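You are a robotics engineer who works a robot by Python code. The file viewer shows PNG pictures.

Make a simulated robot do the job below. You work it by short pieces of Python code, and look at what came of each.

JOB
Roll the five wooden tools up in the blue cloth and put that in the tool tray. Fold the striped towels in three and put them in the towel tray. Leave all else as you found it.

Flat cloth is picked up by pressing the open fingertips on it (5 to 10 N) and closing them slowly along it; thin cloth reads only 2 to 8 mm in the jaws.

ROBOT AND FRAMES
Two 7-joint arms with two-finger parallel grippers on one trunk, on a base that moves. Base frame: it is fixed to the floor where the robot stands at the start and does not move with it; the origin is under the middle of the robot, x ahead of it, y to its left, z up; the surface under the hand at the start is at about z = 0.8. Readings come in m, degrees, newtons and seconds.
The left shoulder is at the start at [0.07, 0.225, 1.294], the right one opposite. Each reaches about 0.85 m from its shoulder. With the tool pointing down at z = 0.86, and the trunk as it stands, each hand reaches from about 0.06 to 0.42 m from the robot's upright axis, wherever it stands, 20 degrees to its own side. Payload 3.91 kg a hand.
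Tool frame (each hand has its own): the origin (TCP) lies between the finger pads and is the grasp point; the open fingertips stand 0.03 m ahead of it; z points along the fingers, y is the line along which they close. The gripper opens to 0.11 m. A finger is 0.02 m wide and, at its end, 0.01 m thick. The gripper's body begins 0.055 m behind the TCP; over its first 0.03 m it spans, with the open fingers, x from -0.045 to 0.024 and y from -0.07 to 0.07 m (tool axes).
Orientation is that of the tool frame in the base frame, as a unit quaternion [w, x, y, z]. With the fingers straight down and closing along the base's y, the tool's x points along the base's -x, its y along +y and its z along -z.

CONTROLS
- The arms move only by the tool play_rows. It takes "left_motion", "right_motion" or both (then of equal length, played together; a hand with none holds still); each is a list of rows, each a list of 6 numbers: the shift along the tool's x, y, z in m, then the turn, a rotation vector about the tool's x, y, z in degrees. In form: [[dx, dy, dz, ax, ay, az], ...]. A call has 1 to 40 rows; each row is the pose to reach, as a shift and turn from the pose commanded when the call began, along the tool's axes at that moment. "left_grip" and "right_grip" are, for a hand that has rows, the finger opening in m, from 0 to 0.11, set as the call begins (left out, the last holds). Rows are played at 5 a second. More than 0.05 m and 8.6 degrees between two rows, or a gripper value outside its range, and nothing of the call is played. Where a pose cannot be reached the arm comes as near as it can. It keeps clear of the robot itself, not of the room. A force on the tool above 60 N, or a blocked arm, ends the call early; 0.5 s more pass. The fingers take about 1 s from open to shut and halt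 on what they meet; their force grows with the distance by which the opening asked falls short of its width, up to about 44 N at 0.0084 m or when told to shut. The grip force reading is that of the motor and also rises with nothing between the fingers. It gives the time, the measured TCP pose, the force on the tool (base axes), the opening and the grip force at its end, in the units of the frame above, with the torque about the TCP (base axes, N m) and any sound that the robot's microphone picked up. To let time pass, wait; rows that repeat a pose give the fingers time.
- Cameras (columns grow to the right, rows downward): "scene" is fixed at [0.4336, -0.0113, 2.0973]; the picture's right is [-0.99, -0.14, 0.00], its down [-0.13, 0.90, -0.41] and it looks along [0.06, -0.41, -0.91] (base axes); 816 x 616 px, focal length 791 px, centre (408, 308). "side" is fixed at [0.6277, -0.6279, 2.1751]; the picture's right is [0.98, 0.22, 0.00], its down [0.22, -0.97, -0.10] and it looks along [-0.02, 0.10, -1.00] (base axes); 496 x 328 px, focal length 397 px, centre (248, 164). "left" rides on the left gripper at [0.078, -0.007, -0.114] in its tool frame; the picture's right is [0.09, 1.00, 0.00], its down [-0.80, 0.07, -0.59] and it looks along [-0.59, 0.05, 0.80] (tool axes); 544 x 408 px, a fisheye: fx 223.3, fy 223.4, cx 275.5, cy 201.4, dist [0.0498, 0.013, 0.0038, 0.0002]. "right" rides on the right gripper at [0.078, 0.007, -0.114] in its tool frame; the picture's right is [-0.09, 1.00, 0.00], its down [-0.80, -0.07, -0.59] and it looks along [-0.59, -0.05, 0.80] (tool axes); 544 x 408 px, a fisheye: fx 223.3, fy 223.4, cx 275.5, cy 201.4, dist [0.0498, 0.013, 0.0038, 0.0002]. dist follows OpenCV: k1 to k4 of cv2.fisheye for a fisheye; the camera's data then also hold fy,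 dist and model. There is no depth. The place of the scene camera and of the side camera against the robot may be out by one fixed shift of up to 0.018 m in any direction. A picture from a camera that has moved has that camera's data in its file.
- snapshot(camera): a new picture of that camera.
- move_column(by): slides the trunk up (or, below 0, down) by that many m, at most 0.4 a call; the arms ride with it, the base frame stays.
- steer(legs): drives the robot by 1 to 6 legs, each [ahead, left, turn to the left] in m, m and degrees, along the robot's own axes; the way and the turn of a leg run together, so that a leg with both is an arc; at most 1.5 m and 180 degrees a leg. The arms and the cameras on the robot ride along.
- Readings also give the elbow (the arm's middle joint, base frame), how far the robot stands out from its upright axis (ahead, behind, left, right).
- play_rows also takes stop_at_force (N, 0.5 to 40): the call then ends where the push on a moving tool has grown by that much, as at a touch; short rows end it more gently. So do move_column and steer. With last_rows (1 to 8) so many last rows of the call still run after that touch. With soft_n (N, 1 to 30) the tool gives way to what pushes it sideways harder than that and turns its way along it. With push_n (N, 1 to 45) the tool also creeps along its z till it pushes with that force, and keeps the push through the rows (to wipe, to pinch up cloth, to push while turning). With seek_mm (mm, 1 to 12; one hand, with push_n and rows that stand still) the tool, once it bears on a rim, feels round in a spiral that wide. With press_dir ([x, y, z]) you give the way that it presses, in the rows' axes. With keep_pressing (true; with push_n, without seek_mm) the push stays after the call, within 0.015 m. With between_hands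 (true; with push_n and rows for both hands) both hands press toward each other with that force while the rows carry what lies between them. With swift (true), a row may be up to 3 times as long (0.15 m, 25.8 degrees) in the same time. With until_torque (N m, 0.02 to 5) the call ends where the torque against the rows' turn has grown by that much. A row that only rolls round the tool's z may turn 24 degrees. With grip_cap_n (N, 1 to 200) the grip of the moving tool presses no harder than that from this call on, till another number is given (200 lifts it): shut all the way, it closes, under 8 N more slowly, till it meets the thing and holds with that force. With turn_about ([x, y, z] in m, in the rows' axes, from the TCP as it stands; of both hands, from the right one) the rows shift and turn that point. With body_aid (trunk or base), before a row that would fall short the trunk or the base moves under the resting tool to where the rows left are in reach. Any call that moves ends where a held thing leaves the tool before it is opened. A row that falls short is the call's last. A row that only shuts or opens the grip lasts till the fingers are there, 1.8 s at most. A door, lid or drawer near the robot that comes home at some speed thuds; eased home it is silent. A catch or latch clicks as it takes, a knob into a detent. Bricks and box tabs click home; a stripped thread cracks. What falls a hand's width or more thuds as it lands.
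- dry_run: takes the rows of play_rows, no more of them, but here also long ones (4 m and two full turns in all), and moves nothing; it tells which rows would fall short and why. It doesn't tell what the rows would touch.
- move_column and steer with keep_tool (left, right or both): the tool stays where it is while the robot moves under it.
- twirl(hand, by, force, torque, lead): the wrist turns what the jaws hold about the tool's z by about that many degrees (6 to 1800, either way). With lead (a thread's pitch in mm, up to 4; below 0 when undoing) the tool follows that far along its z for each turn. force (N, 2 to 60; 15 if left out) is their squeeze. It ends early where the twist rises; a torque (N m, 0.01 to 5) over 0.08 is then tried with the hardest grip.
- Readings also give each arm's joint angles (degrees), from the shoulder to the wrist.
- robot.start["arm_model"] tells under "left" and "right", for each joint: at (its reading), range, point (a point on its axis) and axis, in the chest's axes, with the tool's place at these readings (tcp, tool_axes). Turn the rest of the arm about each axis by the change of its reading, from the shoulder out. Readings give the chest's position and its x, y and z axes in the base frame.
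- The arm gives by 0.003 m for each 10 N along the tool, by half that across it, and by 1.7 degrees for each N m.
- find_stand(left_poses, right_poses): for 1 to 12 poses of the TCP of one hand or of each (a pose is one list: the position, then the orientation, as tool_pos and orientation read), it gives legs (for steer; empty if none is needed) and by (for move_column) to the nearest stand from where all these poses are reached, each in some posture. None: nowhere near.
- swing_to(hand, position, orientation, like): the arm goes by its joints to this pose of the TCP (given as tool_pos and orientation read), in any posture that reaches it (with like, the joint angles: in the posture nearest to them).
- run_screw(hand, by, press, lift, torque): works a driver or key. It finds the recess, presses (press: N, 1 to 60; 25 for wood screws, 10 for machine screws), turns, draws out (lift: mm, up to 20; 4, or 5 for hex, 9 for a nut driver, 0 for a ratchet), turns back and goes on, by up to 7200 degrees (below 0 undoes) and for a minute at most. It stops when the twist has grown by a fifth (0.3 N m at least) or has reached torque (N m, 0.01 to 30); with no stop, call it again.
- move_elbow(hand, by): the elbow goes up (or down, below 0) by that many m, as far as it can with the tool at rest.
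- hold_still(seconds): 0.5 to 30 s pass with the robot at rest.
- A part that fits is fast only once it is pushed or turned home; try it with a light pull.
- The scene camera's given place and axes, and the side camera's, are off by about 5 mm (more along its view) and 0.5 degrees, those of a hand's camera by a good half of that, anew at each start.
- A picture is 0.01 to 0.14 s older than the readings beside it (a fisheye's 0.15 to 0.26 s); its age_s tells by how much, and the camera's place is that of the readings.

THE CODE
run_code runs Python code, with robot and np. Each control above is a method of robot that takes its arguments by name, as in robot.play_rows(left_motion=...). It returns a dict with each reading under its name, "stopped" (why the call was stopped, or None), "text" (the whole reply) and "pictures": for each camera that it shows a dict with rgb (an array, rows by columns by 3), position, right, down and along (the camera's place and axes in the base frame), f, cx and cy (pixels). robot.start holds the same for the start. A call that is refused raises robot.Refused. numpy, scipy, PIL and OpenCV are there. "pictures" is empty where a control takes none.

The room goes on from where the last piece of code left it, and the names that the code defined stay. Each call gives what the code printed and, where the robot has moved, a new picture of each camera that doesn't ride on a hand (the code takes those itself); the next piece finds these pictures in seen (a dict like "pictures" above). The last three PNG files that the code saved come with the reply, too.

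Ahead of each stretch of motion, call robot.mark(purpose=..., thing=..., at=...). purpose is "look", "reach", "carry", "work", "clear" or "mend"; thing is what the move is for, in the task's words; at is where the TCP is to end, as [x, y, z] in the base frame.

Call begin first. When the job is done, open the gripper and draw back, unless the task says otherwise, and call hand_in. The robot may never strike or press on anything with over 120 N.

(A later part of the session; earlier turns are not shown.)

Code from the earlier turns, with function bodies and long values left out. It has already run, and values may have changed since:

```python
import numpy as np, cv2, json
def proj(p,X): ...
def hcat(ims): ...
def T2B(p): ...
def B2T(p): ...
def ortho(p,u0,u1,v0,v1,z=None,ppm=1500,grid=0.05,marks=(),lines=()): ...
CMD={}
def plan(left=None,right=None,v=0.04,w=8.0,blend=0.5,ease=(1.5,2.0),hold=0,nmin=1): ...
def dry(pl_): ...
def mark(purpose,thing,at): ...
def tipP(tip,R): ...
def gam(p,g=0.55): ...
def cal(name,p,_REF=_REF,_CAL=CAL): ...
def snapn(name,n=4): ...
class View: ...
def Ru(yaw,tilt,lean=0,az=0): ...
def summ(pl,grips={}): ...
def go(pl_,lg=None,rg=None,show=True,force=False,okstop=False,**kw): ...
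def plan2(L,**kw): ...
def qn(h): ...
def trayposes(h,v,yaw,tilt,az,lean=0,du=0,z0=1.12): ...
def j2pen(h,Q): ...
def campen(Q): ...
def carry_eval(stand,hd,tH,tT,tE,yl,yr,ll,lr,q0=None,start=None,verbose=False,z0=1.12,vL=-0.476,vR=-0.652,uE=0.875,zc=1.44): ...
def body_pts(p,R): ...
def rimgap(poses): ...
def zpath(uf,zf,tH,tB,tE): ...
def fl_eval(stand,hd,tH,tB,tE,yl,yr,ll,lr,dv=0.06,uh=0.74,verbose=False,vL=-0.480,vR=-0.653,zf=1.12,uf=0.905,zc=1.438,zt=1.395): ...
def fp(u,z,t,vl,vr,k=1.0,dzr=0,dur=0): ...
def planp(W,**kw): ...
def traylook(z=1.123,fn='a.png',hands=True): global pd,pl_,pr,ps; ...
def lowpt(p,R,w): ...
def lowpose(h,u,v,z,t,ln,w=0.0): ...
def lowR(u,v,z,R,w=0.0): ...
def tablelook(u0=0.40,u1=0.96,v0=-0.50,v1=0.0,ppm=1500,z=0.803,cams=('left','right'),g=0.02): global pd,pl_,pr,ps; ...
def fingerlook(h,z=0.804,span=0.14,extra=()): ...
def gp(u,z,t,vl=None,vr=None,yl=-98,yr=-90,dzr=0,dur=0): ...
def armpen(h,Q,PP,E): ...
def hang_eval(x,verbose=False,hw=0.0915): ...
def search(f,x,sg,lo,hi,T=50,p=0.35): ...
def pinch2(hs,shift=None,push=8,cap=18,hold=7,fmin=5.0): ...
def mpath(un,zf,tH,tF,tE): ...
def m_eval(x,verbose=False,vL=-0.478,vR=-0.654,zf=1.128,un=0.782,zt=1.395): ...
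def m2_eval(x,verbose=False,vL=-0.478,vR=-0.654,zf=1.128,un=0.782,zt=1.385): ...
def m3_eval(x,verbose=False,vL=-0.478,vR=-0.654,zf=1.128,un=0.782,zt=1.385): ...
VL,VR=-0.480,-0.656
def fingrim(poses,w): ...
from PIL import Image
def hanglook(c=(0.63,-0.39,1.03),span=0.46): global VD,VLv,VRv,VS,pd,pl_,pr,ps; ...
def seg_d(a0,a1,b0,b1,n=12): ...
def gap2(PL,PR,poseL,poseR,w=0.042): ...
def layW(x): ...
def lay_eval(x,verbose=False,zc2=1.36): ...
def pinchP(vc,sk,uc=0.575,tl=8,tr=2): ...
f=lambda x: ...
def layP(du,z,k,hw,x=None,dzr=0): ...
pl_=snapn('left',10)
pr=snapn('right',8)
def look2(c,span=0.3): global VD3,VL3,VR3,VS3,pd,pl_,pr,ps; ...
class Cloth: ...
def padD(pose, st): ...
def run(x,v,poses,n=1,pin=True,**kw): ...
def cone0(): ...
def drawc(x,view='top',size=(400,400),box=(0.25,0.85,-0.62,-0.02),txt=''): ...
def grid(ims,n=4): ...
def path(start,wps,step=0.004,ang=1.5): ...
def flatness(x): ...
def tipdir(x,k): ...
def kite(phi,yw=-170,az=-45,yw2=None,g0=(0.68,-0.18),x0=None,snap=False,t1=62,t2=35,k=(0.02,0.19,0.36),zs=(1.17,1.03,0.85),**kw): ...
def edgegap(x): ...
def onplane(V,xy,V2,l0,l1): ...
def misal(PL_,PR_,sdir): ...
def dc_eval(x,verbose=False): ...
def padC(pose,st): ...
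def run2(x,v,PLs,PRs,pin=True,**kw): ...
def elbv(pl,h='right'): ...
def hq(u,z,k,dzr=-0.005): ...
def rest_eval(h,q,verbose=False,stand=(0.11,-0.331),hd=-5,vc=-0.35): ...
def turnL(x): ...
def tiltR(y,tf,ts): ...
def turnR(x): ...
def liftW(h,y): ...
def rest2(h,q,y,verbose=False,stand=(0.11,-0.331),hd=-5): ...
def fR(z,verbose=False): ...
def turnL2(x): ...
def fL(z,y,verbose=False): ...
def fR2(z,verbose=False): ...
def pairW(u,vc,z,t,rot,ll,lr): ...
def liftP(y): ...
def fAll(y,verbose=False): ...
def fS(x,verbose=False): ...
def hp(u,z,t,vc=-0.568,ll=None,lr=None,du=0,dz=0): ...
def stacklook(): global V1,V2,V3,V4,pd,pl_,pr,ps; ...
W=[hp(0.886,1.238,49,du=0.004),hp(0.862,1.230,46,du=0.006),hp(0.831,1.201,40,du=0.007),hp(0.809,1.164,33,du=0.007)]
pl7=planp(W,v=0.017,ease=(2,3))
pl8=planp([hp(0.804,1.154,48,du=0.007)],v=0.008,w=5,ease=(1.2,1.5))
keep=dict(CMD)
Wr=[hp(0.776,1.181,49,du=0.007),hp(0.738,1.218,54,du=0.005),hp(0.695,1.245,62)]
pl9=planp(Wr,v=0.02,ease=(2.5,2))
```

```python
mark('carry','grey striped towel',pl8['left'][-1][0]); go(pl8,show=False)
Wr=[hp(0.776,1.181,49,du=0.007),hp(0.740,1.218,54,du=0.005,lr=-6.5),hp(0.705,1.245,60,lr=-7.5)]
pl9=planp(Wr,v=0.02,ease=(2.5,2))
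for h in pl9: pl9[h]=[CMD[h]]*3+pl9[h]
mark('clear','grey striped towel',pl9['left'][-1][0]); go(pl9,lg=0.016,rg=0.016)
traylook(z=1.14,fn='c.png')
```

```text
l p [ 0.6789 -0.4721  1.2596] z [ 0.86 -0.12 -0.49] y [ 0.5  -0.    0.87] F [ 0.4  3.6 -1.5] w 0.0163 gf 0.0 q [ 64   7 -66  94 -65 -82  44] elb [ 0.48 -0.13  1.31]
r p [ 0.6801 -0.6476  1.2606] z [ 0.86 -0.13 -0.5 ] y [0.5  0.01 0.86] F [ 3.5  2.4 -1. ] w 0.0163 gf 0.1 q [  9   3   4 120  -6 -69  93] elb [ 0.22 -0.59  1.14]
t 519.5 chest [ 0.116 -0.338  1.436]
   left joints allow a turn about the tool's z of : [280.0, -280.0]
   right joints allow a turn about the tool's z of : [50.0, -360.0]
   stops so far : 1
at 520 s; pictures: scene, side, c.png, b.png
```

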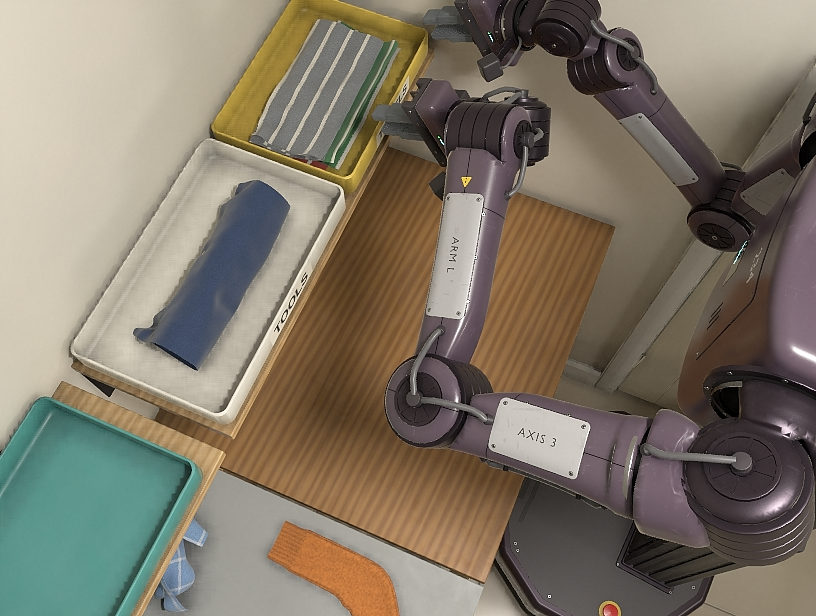

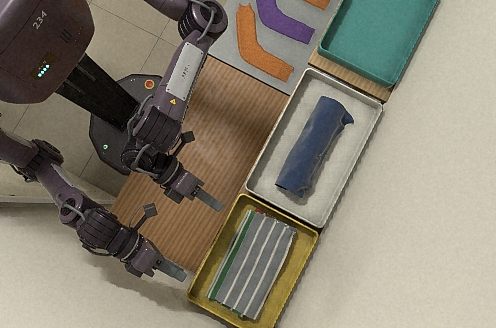

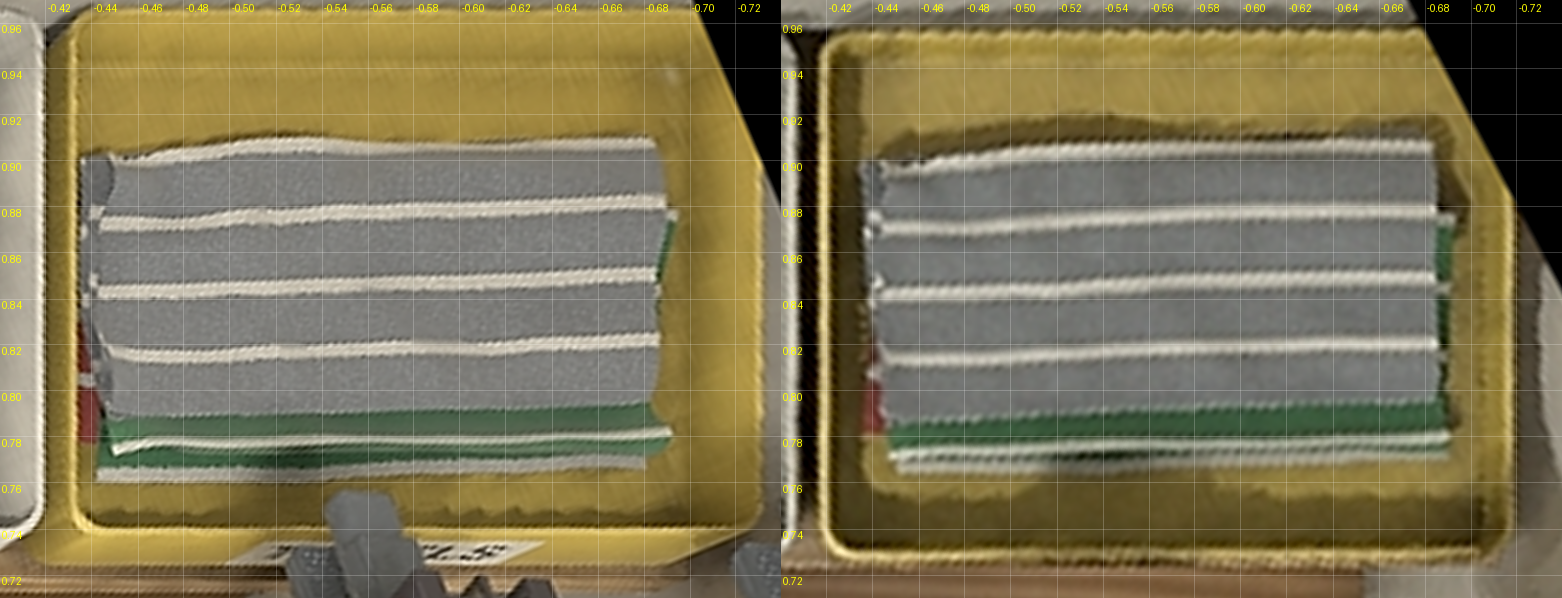

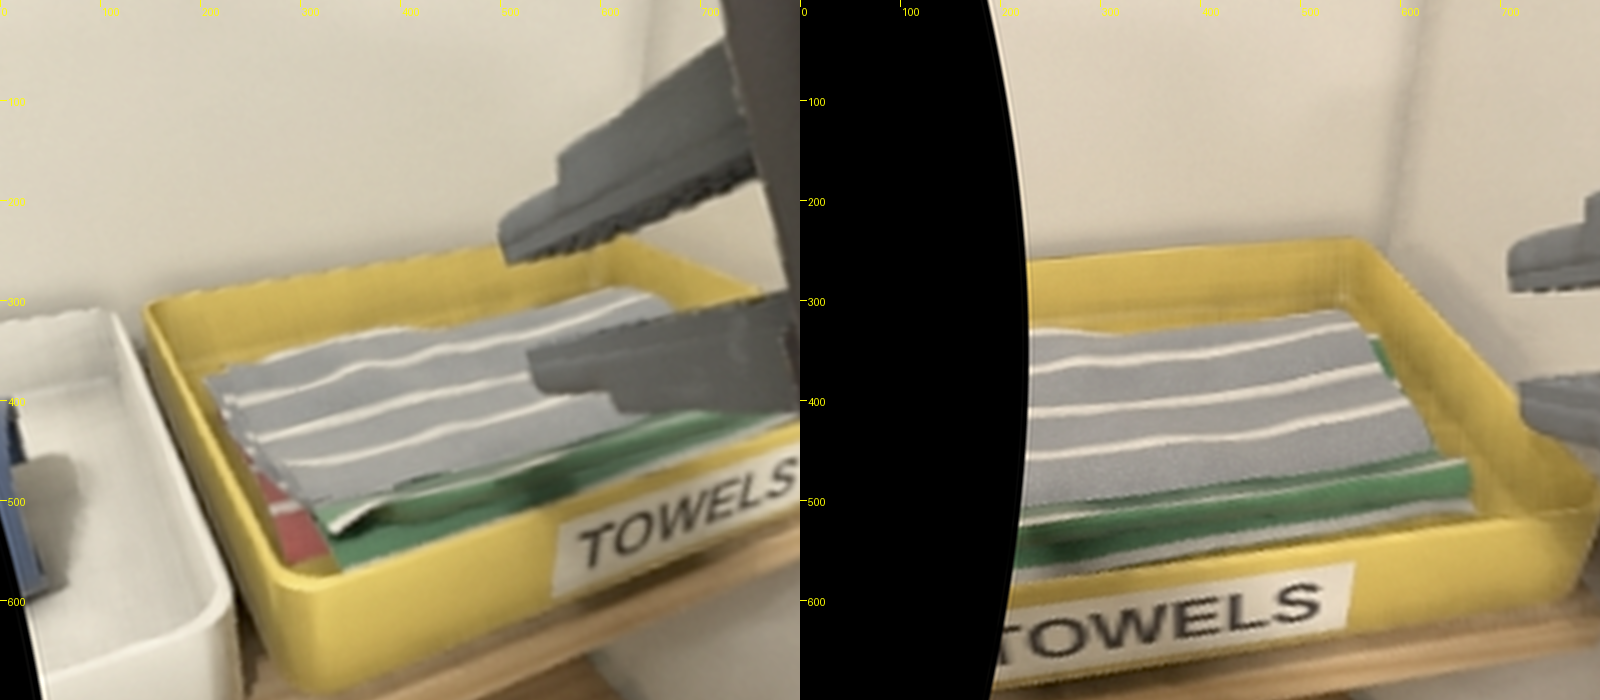

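```python
ps=snapn('scene',4); pd=snapn('side',4)
P0=robot.start['pictures']
hcat([Image.fromarray(P0['scene']['rgb']),Image.fromarray(ps['rgb'])]).save('a.png')
hcat([Image.fromarray(P0['side']['rgb']).resize((868,574),Image.BICUBIC),Image.fromarray(pd['rgb']).resize((868,574),Image.BICUBIC)]).save('b.png')
pl_=snapn('left',3)
hcat([ortho(gam(ps,0.8),0.71,0.97,-0.43,0.0,z=1.14,ppm=1800,grid=0.02),ortho(gam(pd,0.8),0.71,0.97,-0.43,0.0,z=1.14,ppm=1800,grid=0.02)]).save('c.png')
```

```text
at 520 s; pictures: a.png, b.png, c.png
```

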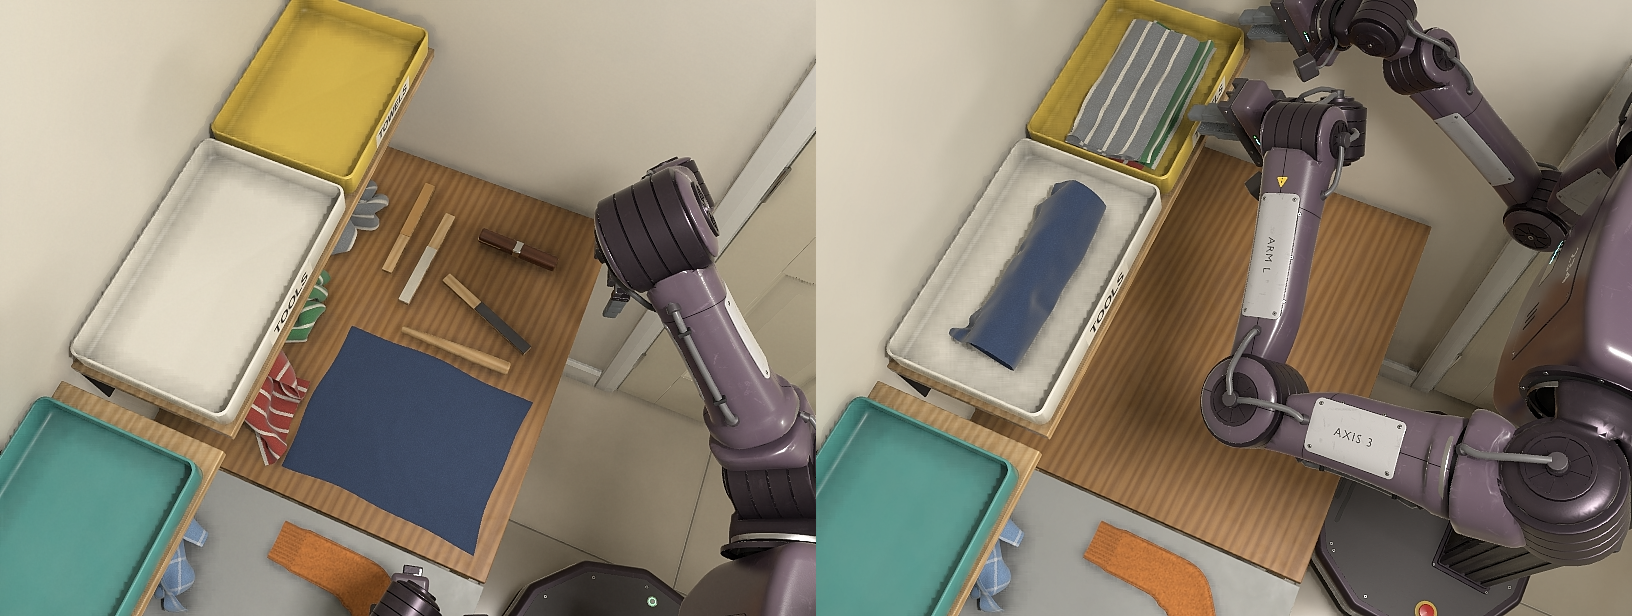

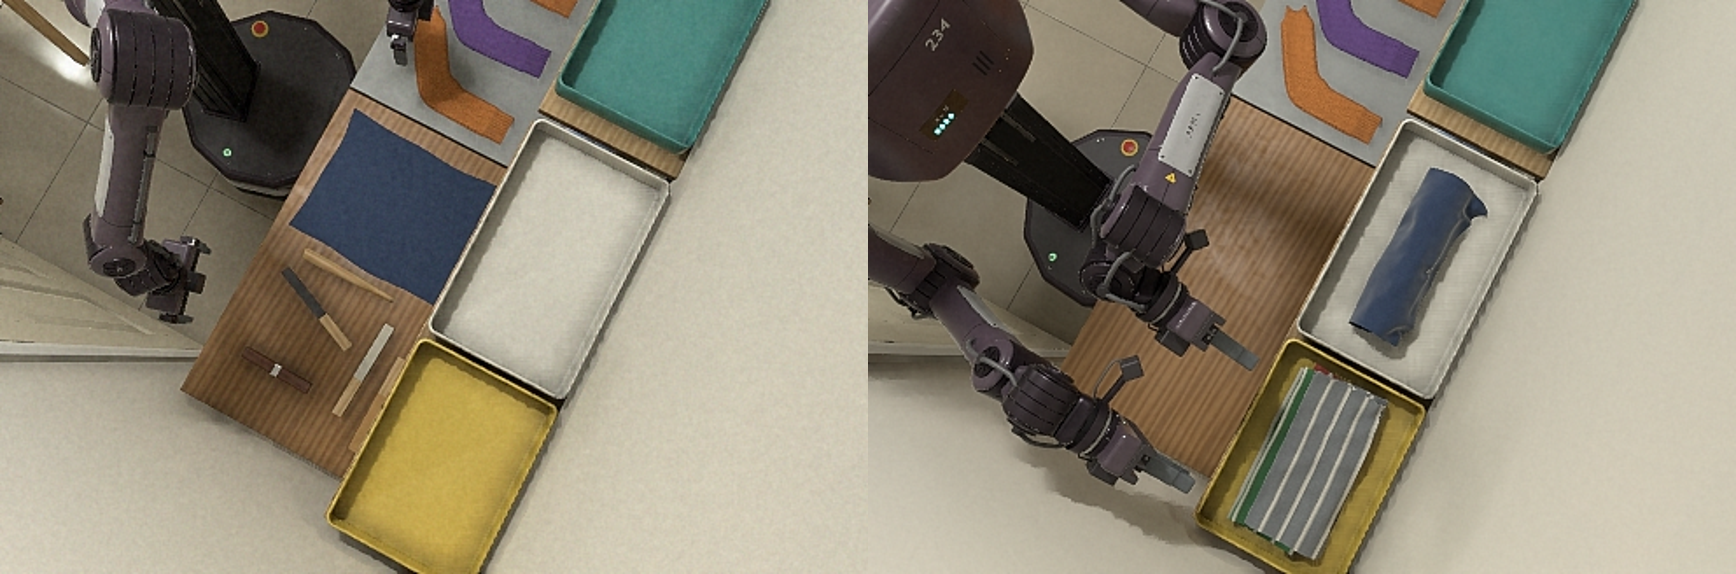

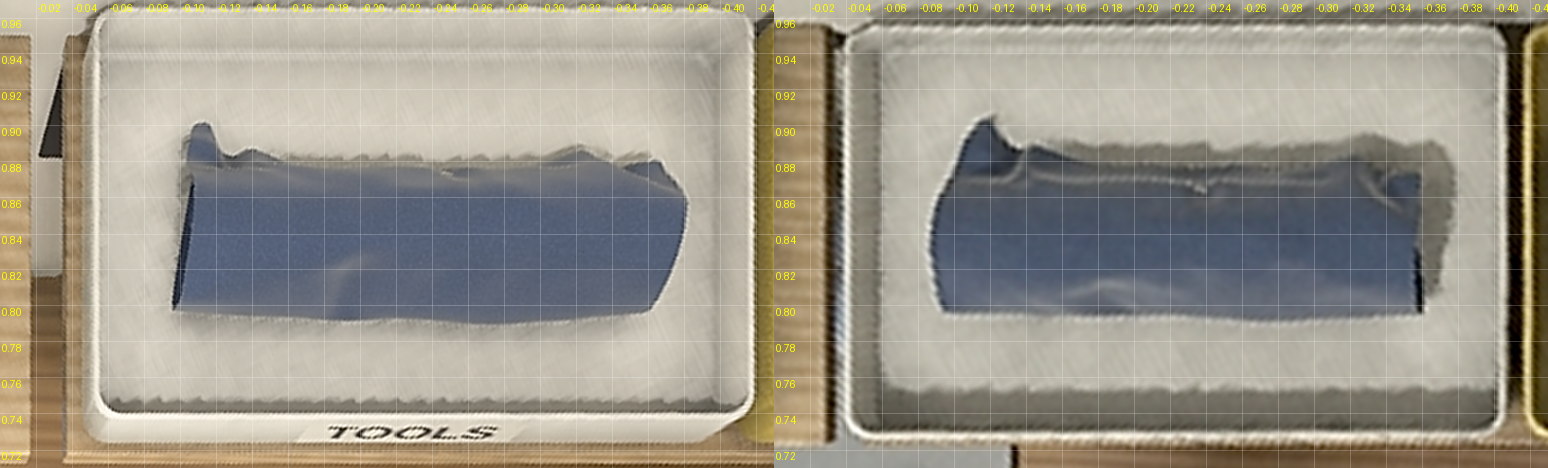

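```python
for u,z,t,vc,sp in((0.58,1.13,35,-0.50,0.11),(0.58,1.16,35,-0.46,0.12),(0.57,1.12,30,-0.44,0.13)):
    Wl=[tipP((0.655,(VL+vc+sp)/2,1.225),Ru(-90,(60+t)/2,-6)),tipP((u,vc+sp,z),Ru(-90,t,-4))]
    Wr=[tipP((0.655,(VR+vc-sp)/2,1.225),Ru(-90,(60+t)/2,-6)),tipP((u,vc-sp,z),Ru(-90,t,-4))]
    pl10=plan(left=Wl,right=Wr,v=0.03,ease=(1.5,2.5))
    print(u,z,t,vc); summ(pl10,{'left':0.08,'right':0.08}); print([round(fingrim(pl10[h],0.08),3) for h in pl10])
```

```text
0.58 1.13 35 -0.5
 check left 8 rows {'shelf': 0.067, 'wall': 0.225, 'back': 0.238, 'body_z': 0.291, 'tip_z': 0.301, 'err': 0.0} q_end [  12.   -9.  -26.  110.  -82. -107.   17.]
 check right 8 rows {'shelf': 0.067, 'wall': 0.045, 'back': 0.238, 'body_z': 0.276, 'tip_z': 0.301, 'err': 0.0} q_end [ -7.  -1.   3. 130. -10. -87.  93.]
     left minJ2 -10 (J1 21) minJ6 -107 |J5| 83 |J3| 60 J4 93-110 J7 17..42 elbv -0.192 
     right minJ2 -1 (J1 -4) minJ6 -87 |J5| 10 |J3| 5 J4 121-130 J7 92..93 elbv -0.581 
     gap (np.float64(0.031), 0)
[np.float64(0.074), np.float64(0.074)]
0.58 1.16 35 -0.46
 check left 9 rows {'shelf': 0.065, 'wall': 0.227, 'back': 0.235, 'body_z': 0.291, 'tip_z': 0.331, 'err': 0.0} q_end [   5.  -16.  -14.  121.  -80. -110.   -1.]
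 check right 9 rows {'shelf': 0.065, 'wall': 0.046, 'back': 0.235, 'body_z': 0.276, 'tip_z': 0.331, 'err': 0.0} q_end [ -4.   5.  -5. 132.  -6. -93.  99.]
     left minJ2 -16 (J1 5) minJ6 -110 |J5| 84 |J3| 62 J4 94-121 J7 -1..43 elbv -0.208 CAM
     right minJ2 2 (J1 9) minJ6 -93 |J5| 8 |J3| 5 J4 121-132 J7 93..99 elbv -0.588 
     gap (np.float64(0.031), 0)
[np.float64(0.071), np.float64(0.071)]
0.57 1.12 30 -0.44
 check left 10 rows {'shelf': 0.065, 'wall': 0.228, 'back': 0.235, 'body_z': 0.288, 'tip_z': 0.294, 'err': 0.0} q_end [   1.  -16.   -8.  121.  -82. -106.   -5.]
 check right 10 rows {'shelf': 0.065, 'wall': 0.047, 'back': 0.235, 'body_z': 0.277, 'tip_z': 0.294, 'err': 0.0} q_end [ -6.   7.  -8. 129.  -5. -93. 101.]
     left minJ2 -16 (J1 1) minJ6 -108 |J5| 84 |J3| 61 J4 94-121 J7 -5..43 elbv -0.205 CAM
     right minJ2 2 (J1 9) minJ6 -93 |J5| 7 |J3| 8 J4 121-129 J7 93..101 elbv -0.598 
     gap (np.float64(0.032), 0)
[np.float64(0.071), np.float64(0.071)]
at 520 s; pictures: none, as the robot has not moved
```

```python
opts=[]
for (u,v,z,t,ln,yw) in((0.59,-0.38,1.16,45,-25,-90),(0.58,-0.36,1.14,40,-28,-90),(0.59,-0.38,1.16,45,-20,-105)):
    Wl=[tipP((0.655,-0.44,1.225),Ru((yw-90)/2,(60+t)/2,(ln-7)/2-2)),tipP((u,v,z),Ru(yw,t,ln))]
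    Wr=[tipP((0.655,-0.64,1.225),Ru(-90,48,-6)),tipP((0.58,-0.61,1.13),Ru(-90,35,-4))]
    pl10=plan(left=Wl,right=Wr,v=0.03,ease=(1.5,2.5)); opts.append(pl10)
    print(u,v,z,t,ln,yw); summ(pl10,{'left':0.08,'right':0.08})
```

```text
0.59 -0.38 1.16 45 -25 -90
 check left 8 rows {'shelf': 0.065, 'wall': 0.228, 'back': 0.238, 'body_z': 0.356, 'tip_z': 0.322, 'err': 0.0} q_end [ 51.  42. -68. 127. -46. -57.  36.]
 check right 8 rows {'shelf': 0.067, 'wall': 0.043, 'back': 0.237, 'body_z': 0.276, 'tip_z': 0.301, 'err': 0.0} q_end [ -7.  -1.   3. 130. -11. -87.  94.]
     left minJ2 9 (J1 63) minJ6 -79 |J5| 67 |J3| 68 J4 96-127 J7 36..45 elbv -0.116 
     right minJ2 -2 (J1 3) minJ6 -87 |J5| 11 |J3| 6 J4 121-130 J7 91..94 elbv -0.580 
     gap (np.float64(0.036), 0)
0.58 -0.36 1.14 40 -28 -90
 check left 9 rows {'shelf': 0.065, 'wall': 0.228, 'back': 0.237, 'body_z': 0.343, 'tip_z': 0.304, 'err': 0.0} q_end [ 42.  48. -61. 128. -44. -49.  31.]
 check right 9 rows {'shelf': 0.066, 'wall': 0.043, 'back': 0.237, 'body_z': 0.276, 'tip_z': 0.301, 'err': 0.0} q_end [ -7.  -1.   3. 130. -11. -87.  94.]
     left minJ2 9 (J1 63) minJ6 -79 |J5| 69 |J3| 65 J4 96-128 J7 31..45 elbv -0.116 
     right minJ2 -2 (J1 1) minJ6 -87 |J5| 11 |J3| 6 J4 121-130 J7 91..94 elbv -0.580 
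     gap (np.float64(0.037), 0)
0.59 -0.38 1.16 45 -20 -105
 check left 8 rows {'shelf': 0.065, 'wall': 0.225, 'back': 0.238, 'body_z': 0.362, 'tip_z': 0.322, 'err': 0.0} q_end [ 50.  35. -65. 125. -63. -64.  34.]
 check right 8 rows {'shelf': 0.067, 'wall': 0.043, 'back': 0.238, 'body_z': 0.276, 'tip_z': 0.301, 'err': 0.0} q_end [ -7.  -1.   3. 130. -11. -87.  94.]
     left minJ2 8 (J1 63) minJ6 -80 |J5| 75 |J3| 65 J4 95-125 J7 34..43 elbv -0.119 
     right minJ2 -2 (J1 3) minJ6 -87 |J5| 11 |J3| 6 J4 121-130 J7 91..94 elbv -0.580 
     gap (np.float64(0.034), 0)
at 520 s; pictures: none, as the robot has not moved
```

```python
mark('clear','towel tray',opts[1]['left'][-1][0]); go(opts[1],lg=0.08,rg=0.08)
pl_=snapn('left',4); pr=snapn('right',4)
hcat([ortho(gam(p,0.75),0.34,0.98,-0.75,0.0,z=0.803,ppm=1000,grid=0.1) for p in(pl_,pr)]).save('a.png')
traylook(z=1.14,fn='b.png',hands=False)
```

```text
l p [ 0.5623 -0.3422  1.1599] z [ 0.57 -0.47 -0.68] y [ 0.77 -0.    0.64] F [1.  1.4 0.1] w 0.0803 gf 0.0 q [ 40  49 -60 129 -44 -49  30] elb [0.37 0.08 1.28]
r p [ 0.5629 -0.6032  1.1559] z [ 0.57 -0.07 -0.82] y [0.82 0.   0.57] F [1.4 2.4 0.4] w 0.08 gf 0.1 q [ -8   1   0 130  -7 -87  92] elb [ 0.14 -0.57  1.14]
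t 522.4 chest [ 0.115 -0.336  1.436]
   left joints allow a turn about the tool's z of : [240.0, -220.0]
   right joints allow a turn about the tool's z of : [130.0, -110.0]
   stops so far : 1
at 522 s; pictures: scene, side, a.png, b.png
```

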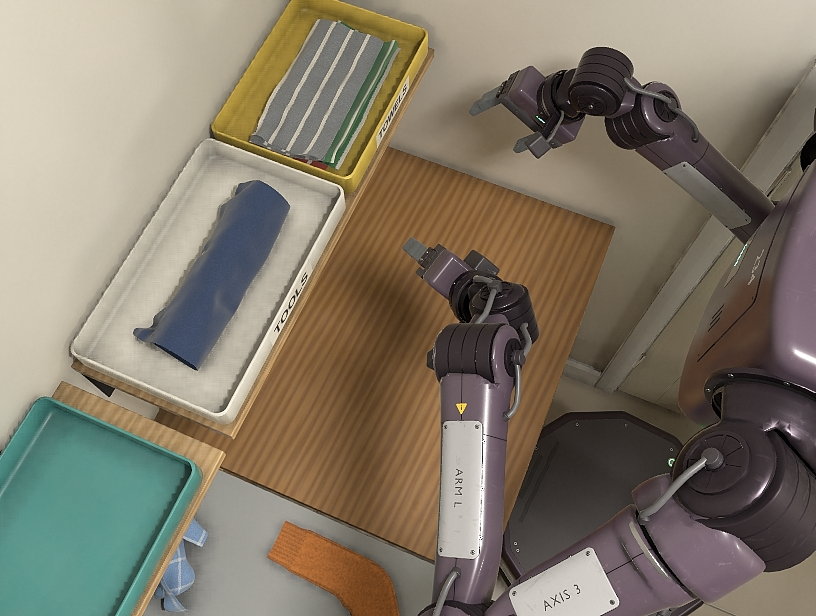

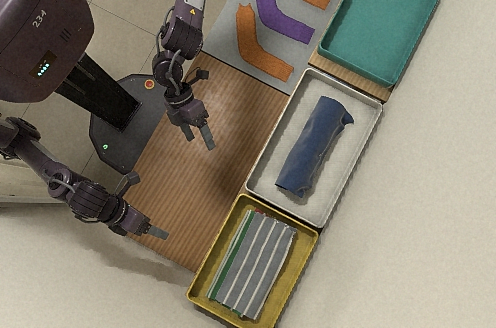

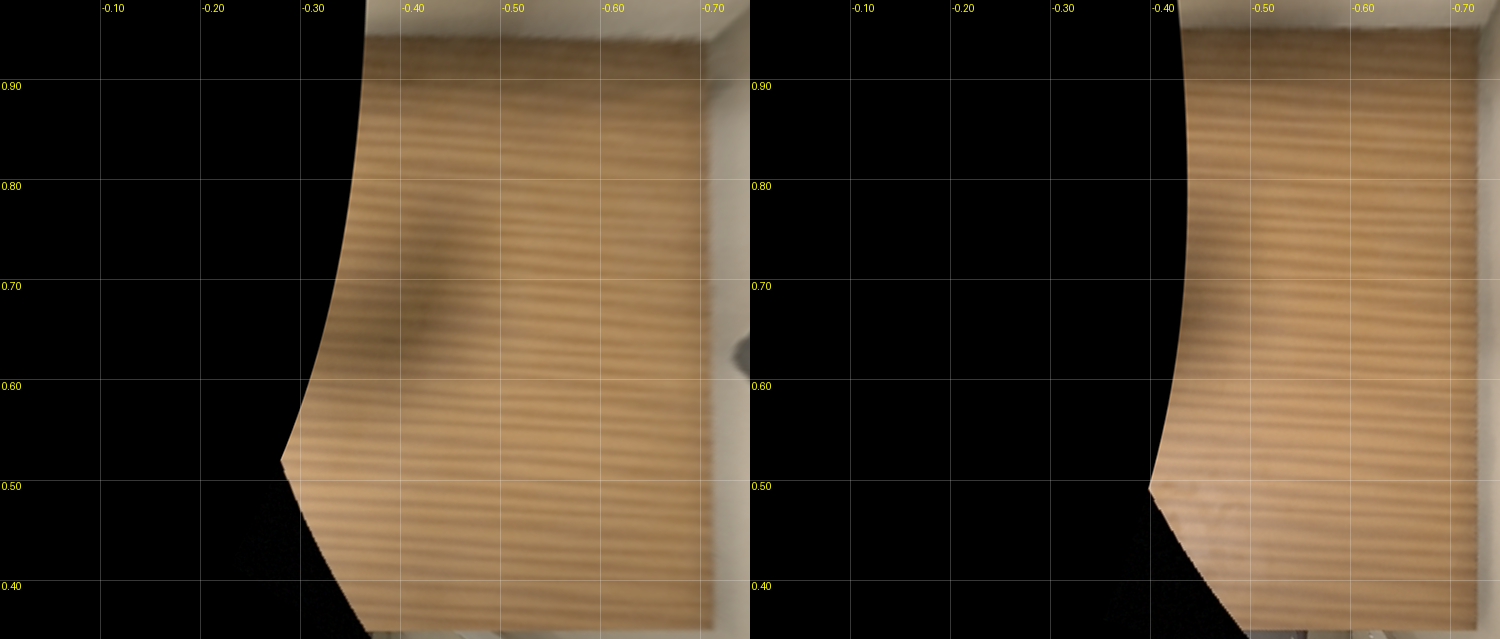

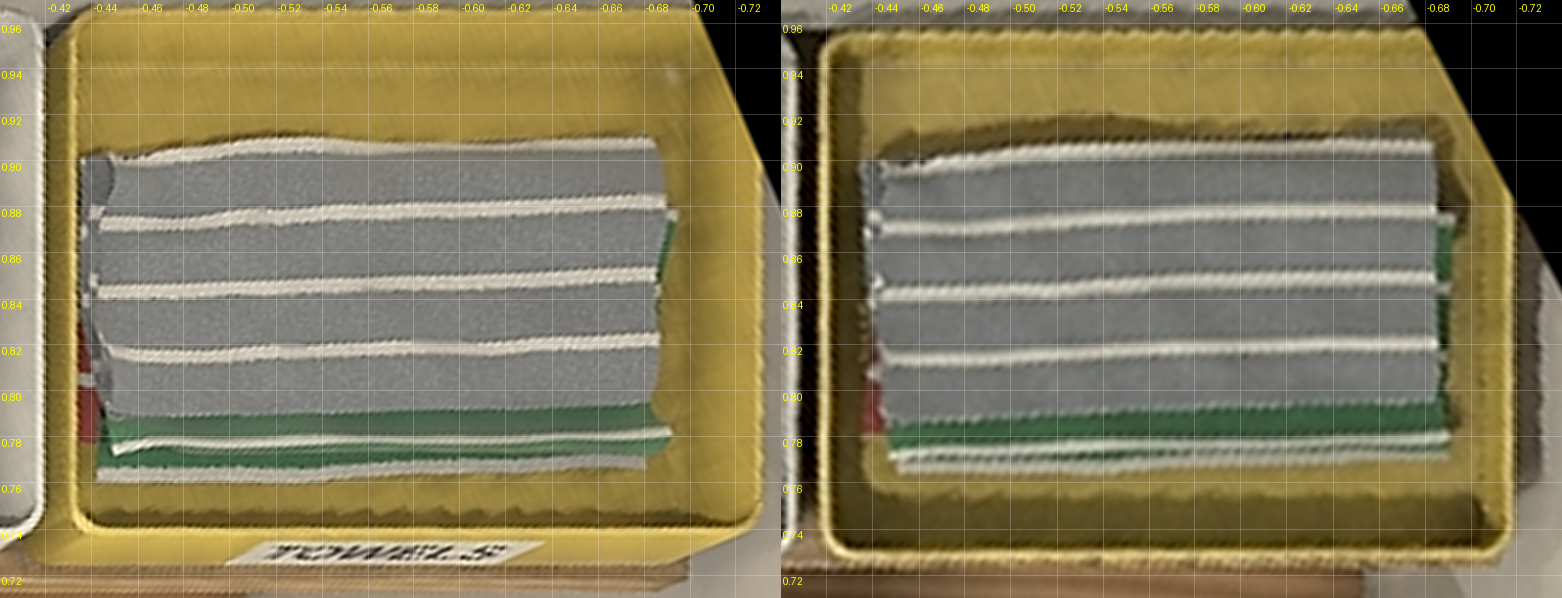

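```python
print(list(P0.keys()))
ims=[Image.fromarray(P0[k]['rgb']).resize((816,612),Image.BICUBIC) for k in('left','right') if k in P0]
if ims: hcat(ims).save('a.png')
found=[]
for k,v in list(globals().items()):
    if isinstance(v,dict) and 'rgb' in v and 'dist' in v and 'position' in v:
        try:
            G=T2B(np.array([[u,w,0.803] for u in(0.8,0.93) for w in(-0.06,-0.2,-0.35)])); uv=proj(v,G); c=B2T(np.array(v['position']))
            ok=((uv[:,0]>5)&(uv[:,0]<539)&(uv[:,1]>5)&(uv[:,1]<403)).sum()
            if ok==6 and c[2]<1.2: found.append((k,c.round(2)))
        except Exception as e: pass
print(found)
if found: hcat([ortho(gam(globals()[k],0.7),0.55,0.98,-0.5,0.0,z=0.803,ppm=1000,grid=0.1) for k,_ in found[-3:]]).save('b.png')
```

```text
['scene', 'right', 'left', 'side']
[('L0', array([0.36, 0.05, 1.07])), ('Lc', array([0.36, 0.05, 1.07])), ('R3', array([ 0.64, -0.59,  0.96])), ('R4raw', array([ 0.64, -0.6 ,  0.94])), ('R4', array([ 0.64, -0.59,  0.94])), ('R2r', array([ 0.56, -0.59,  1.01])), ('R3r', array([ 0.64, -0.6 ,  0.96])), ('L2r', array([0.58, 0.02, 0.99])), ('Lp', array([0.51, 0.06, 0.98]))]
at 522 s; pictures: a.png, b.png
```

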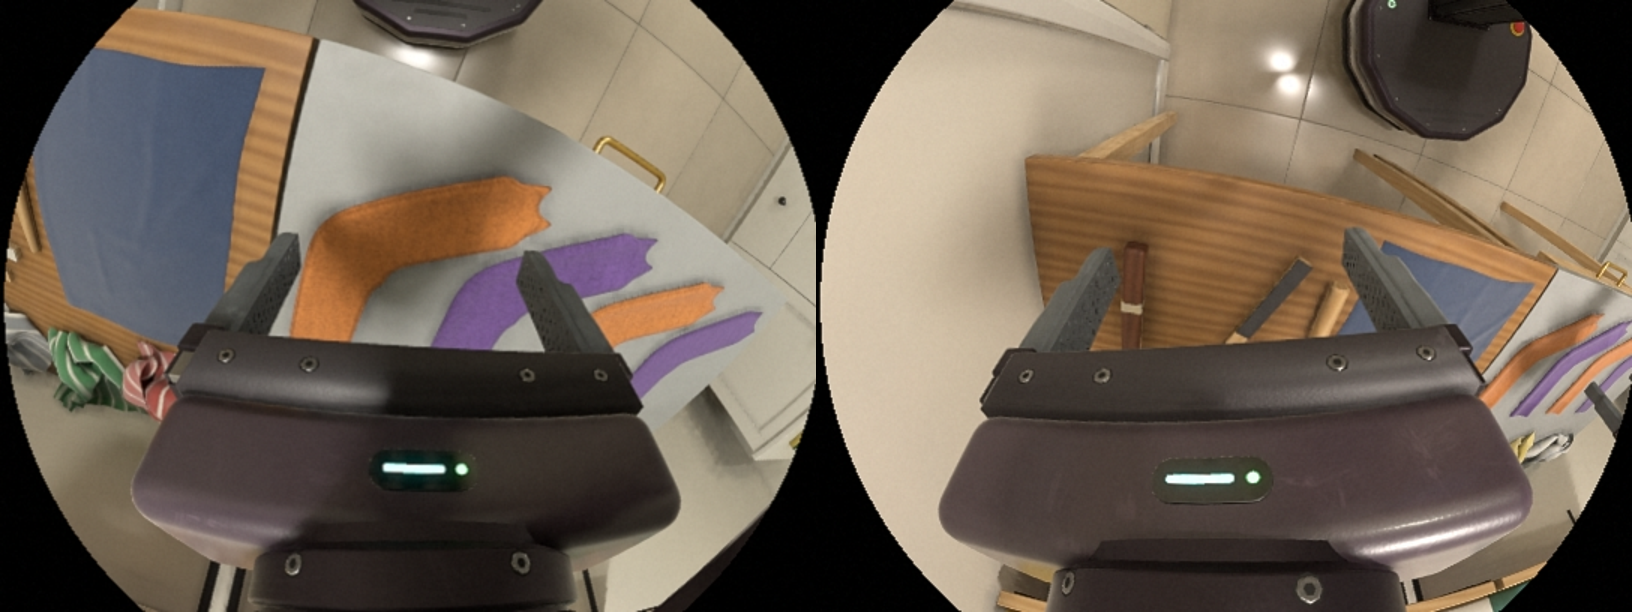

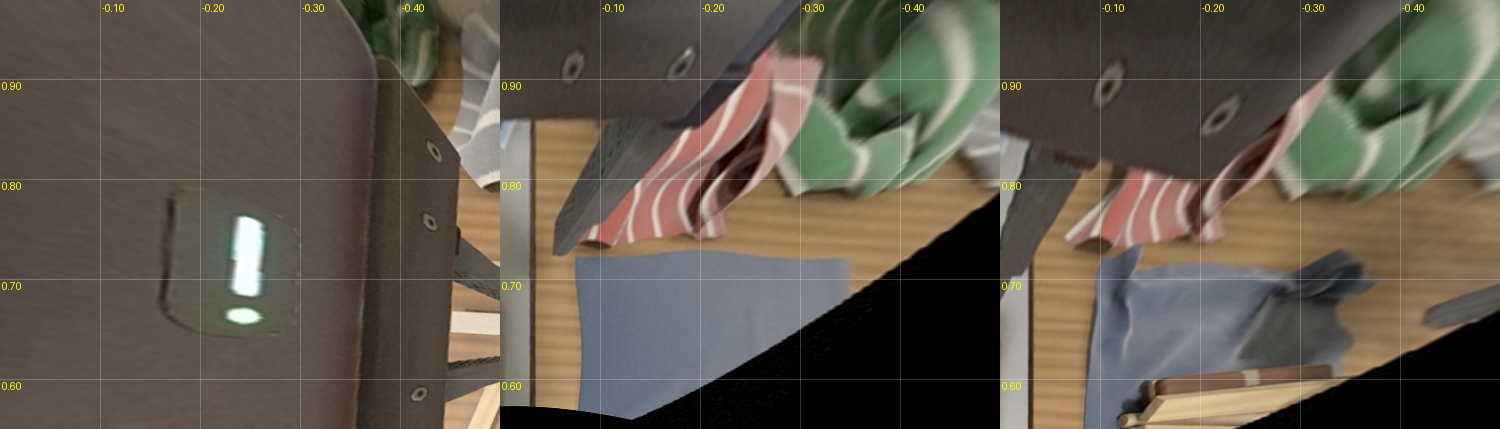

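```python
ims=[]
for k in('RR0','R2r','R3r','L0','L2r','Lp'):
    if k in globals() and isinstance(globals()[k],dict):
        try: ims.append(View(gam(globals()[k],0.8),(0.85,0.3,0.83),span=0.7,size=(560,420),up=(0,0,1)).im)
        except Exception as e: print(k,e)
ims.append(View(gam(cal('right',P0['right']),0.8),(0.85,0.35,0.83),span=0.5,size=(560,420),up=(0,0,1)).im)
hcat(ims[:3]).save('a.png'); hcat(ims[3:]).save('b.png')
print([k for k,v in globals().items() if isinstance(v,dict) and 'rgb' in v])
```

```text
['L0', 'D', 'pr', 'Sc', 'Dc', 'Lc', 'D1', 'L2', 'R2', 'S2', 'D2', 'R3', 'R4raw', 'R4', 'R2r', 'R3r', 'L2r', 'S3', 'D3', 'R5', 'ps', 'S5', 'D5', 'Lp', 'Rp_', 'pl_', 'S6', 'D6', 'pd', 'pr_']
at 522 s; pictures: a.png, b.png
```

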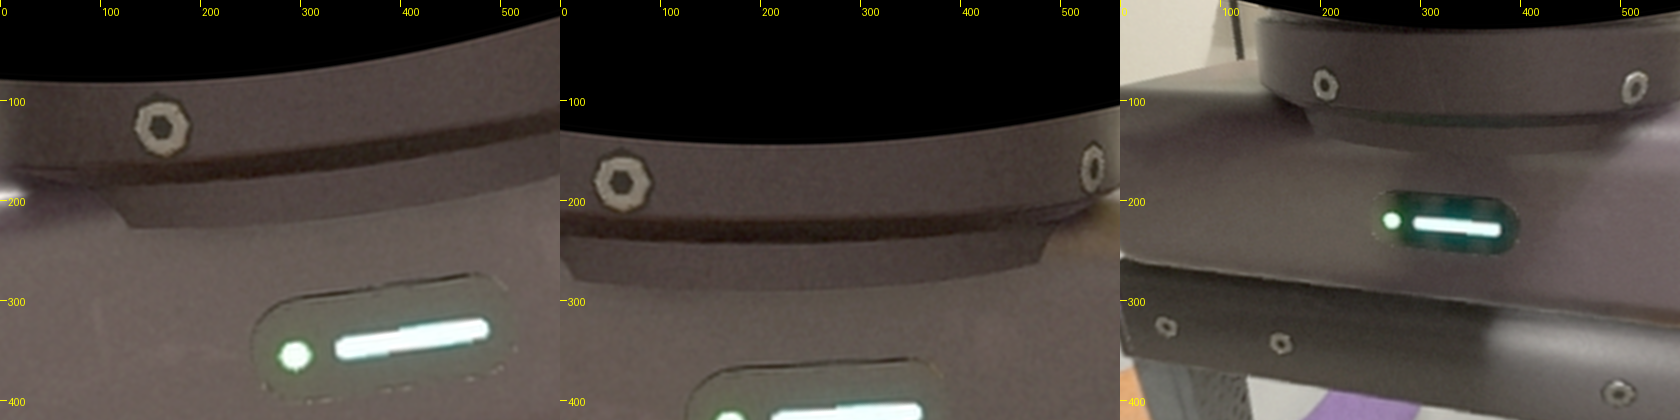

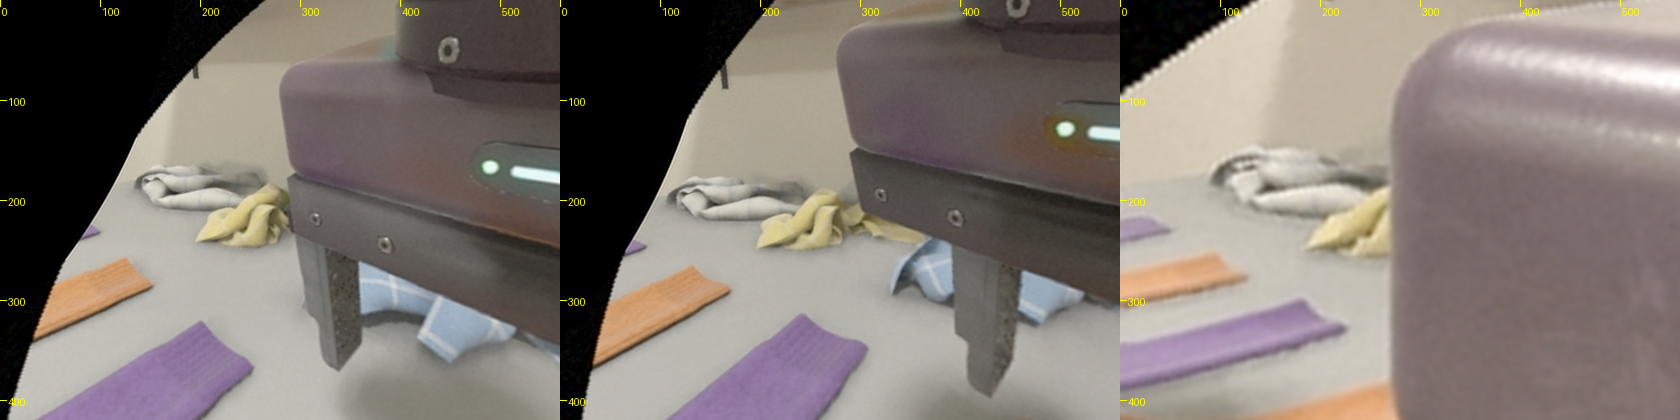

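Request:
hand_in()

```text
Handed in.
```

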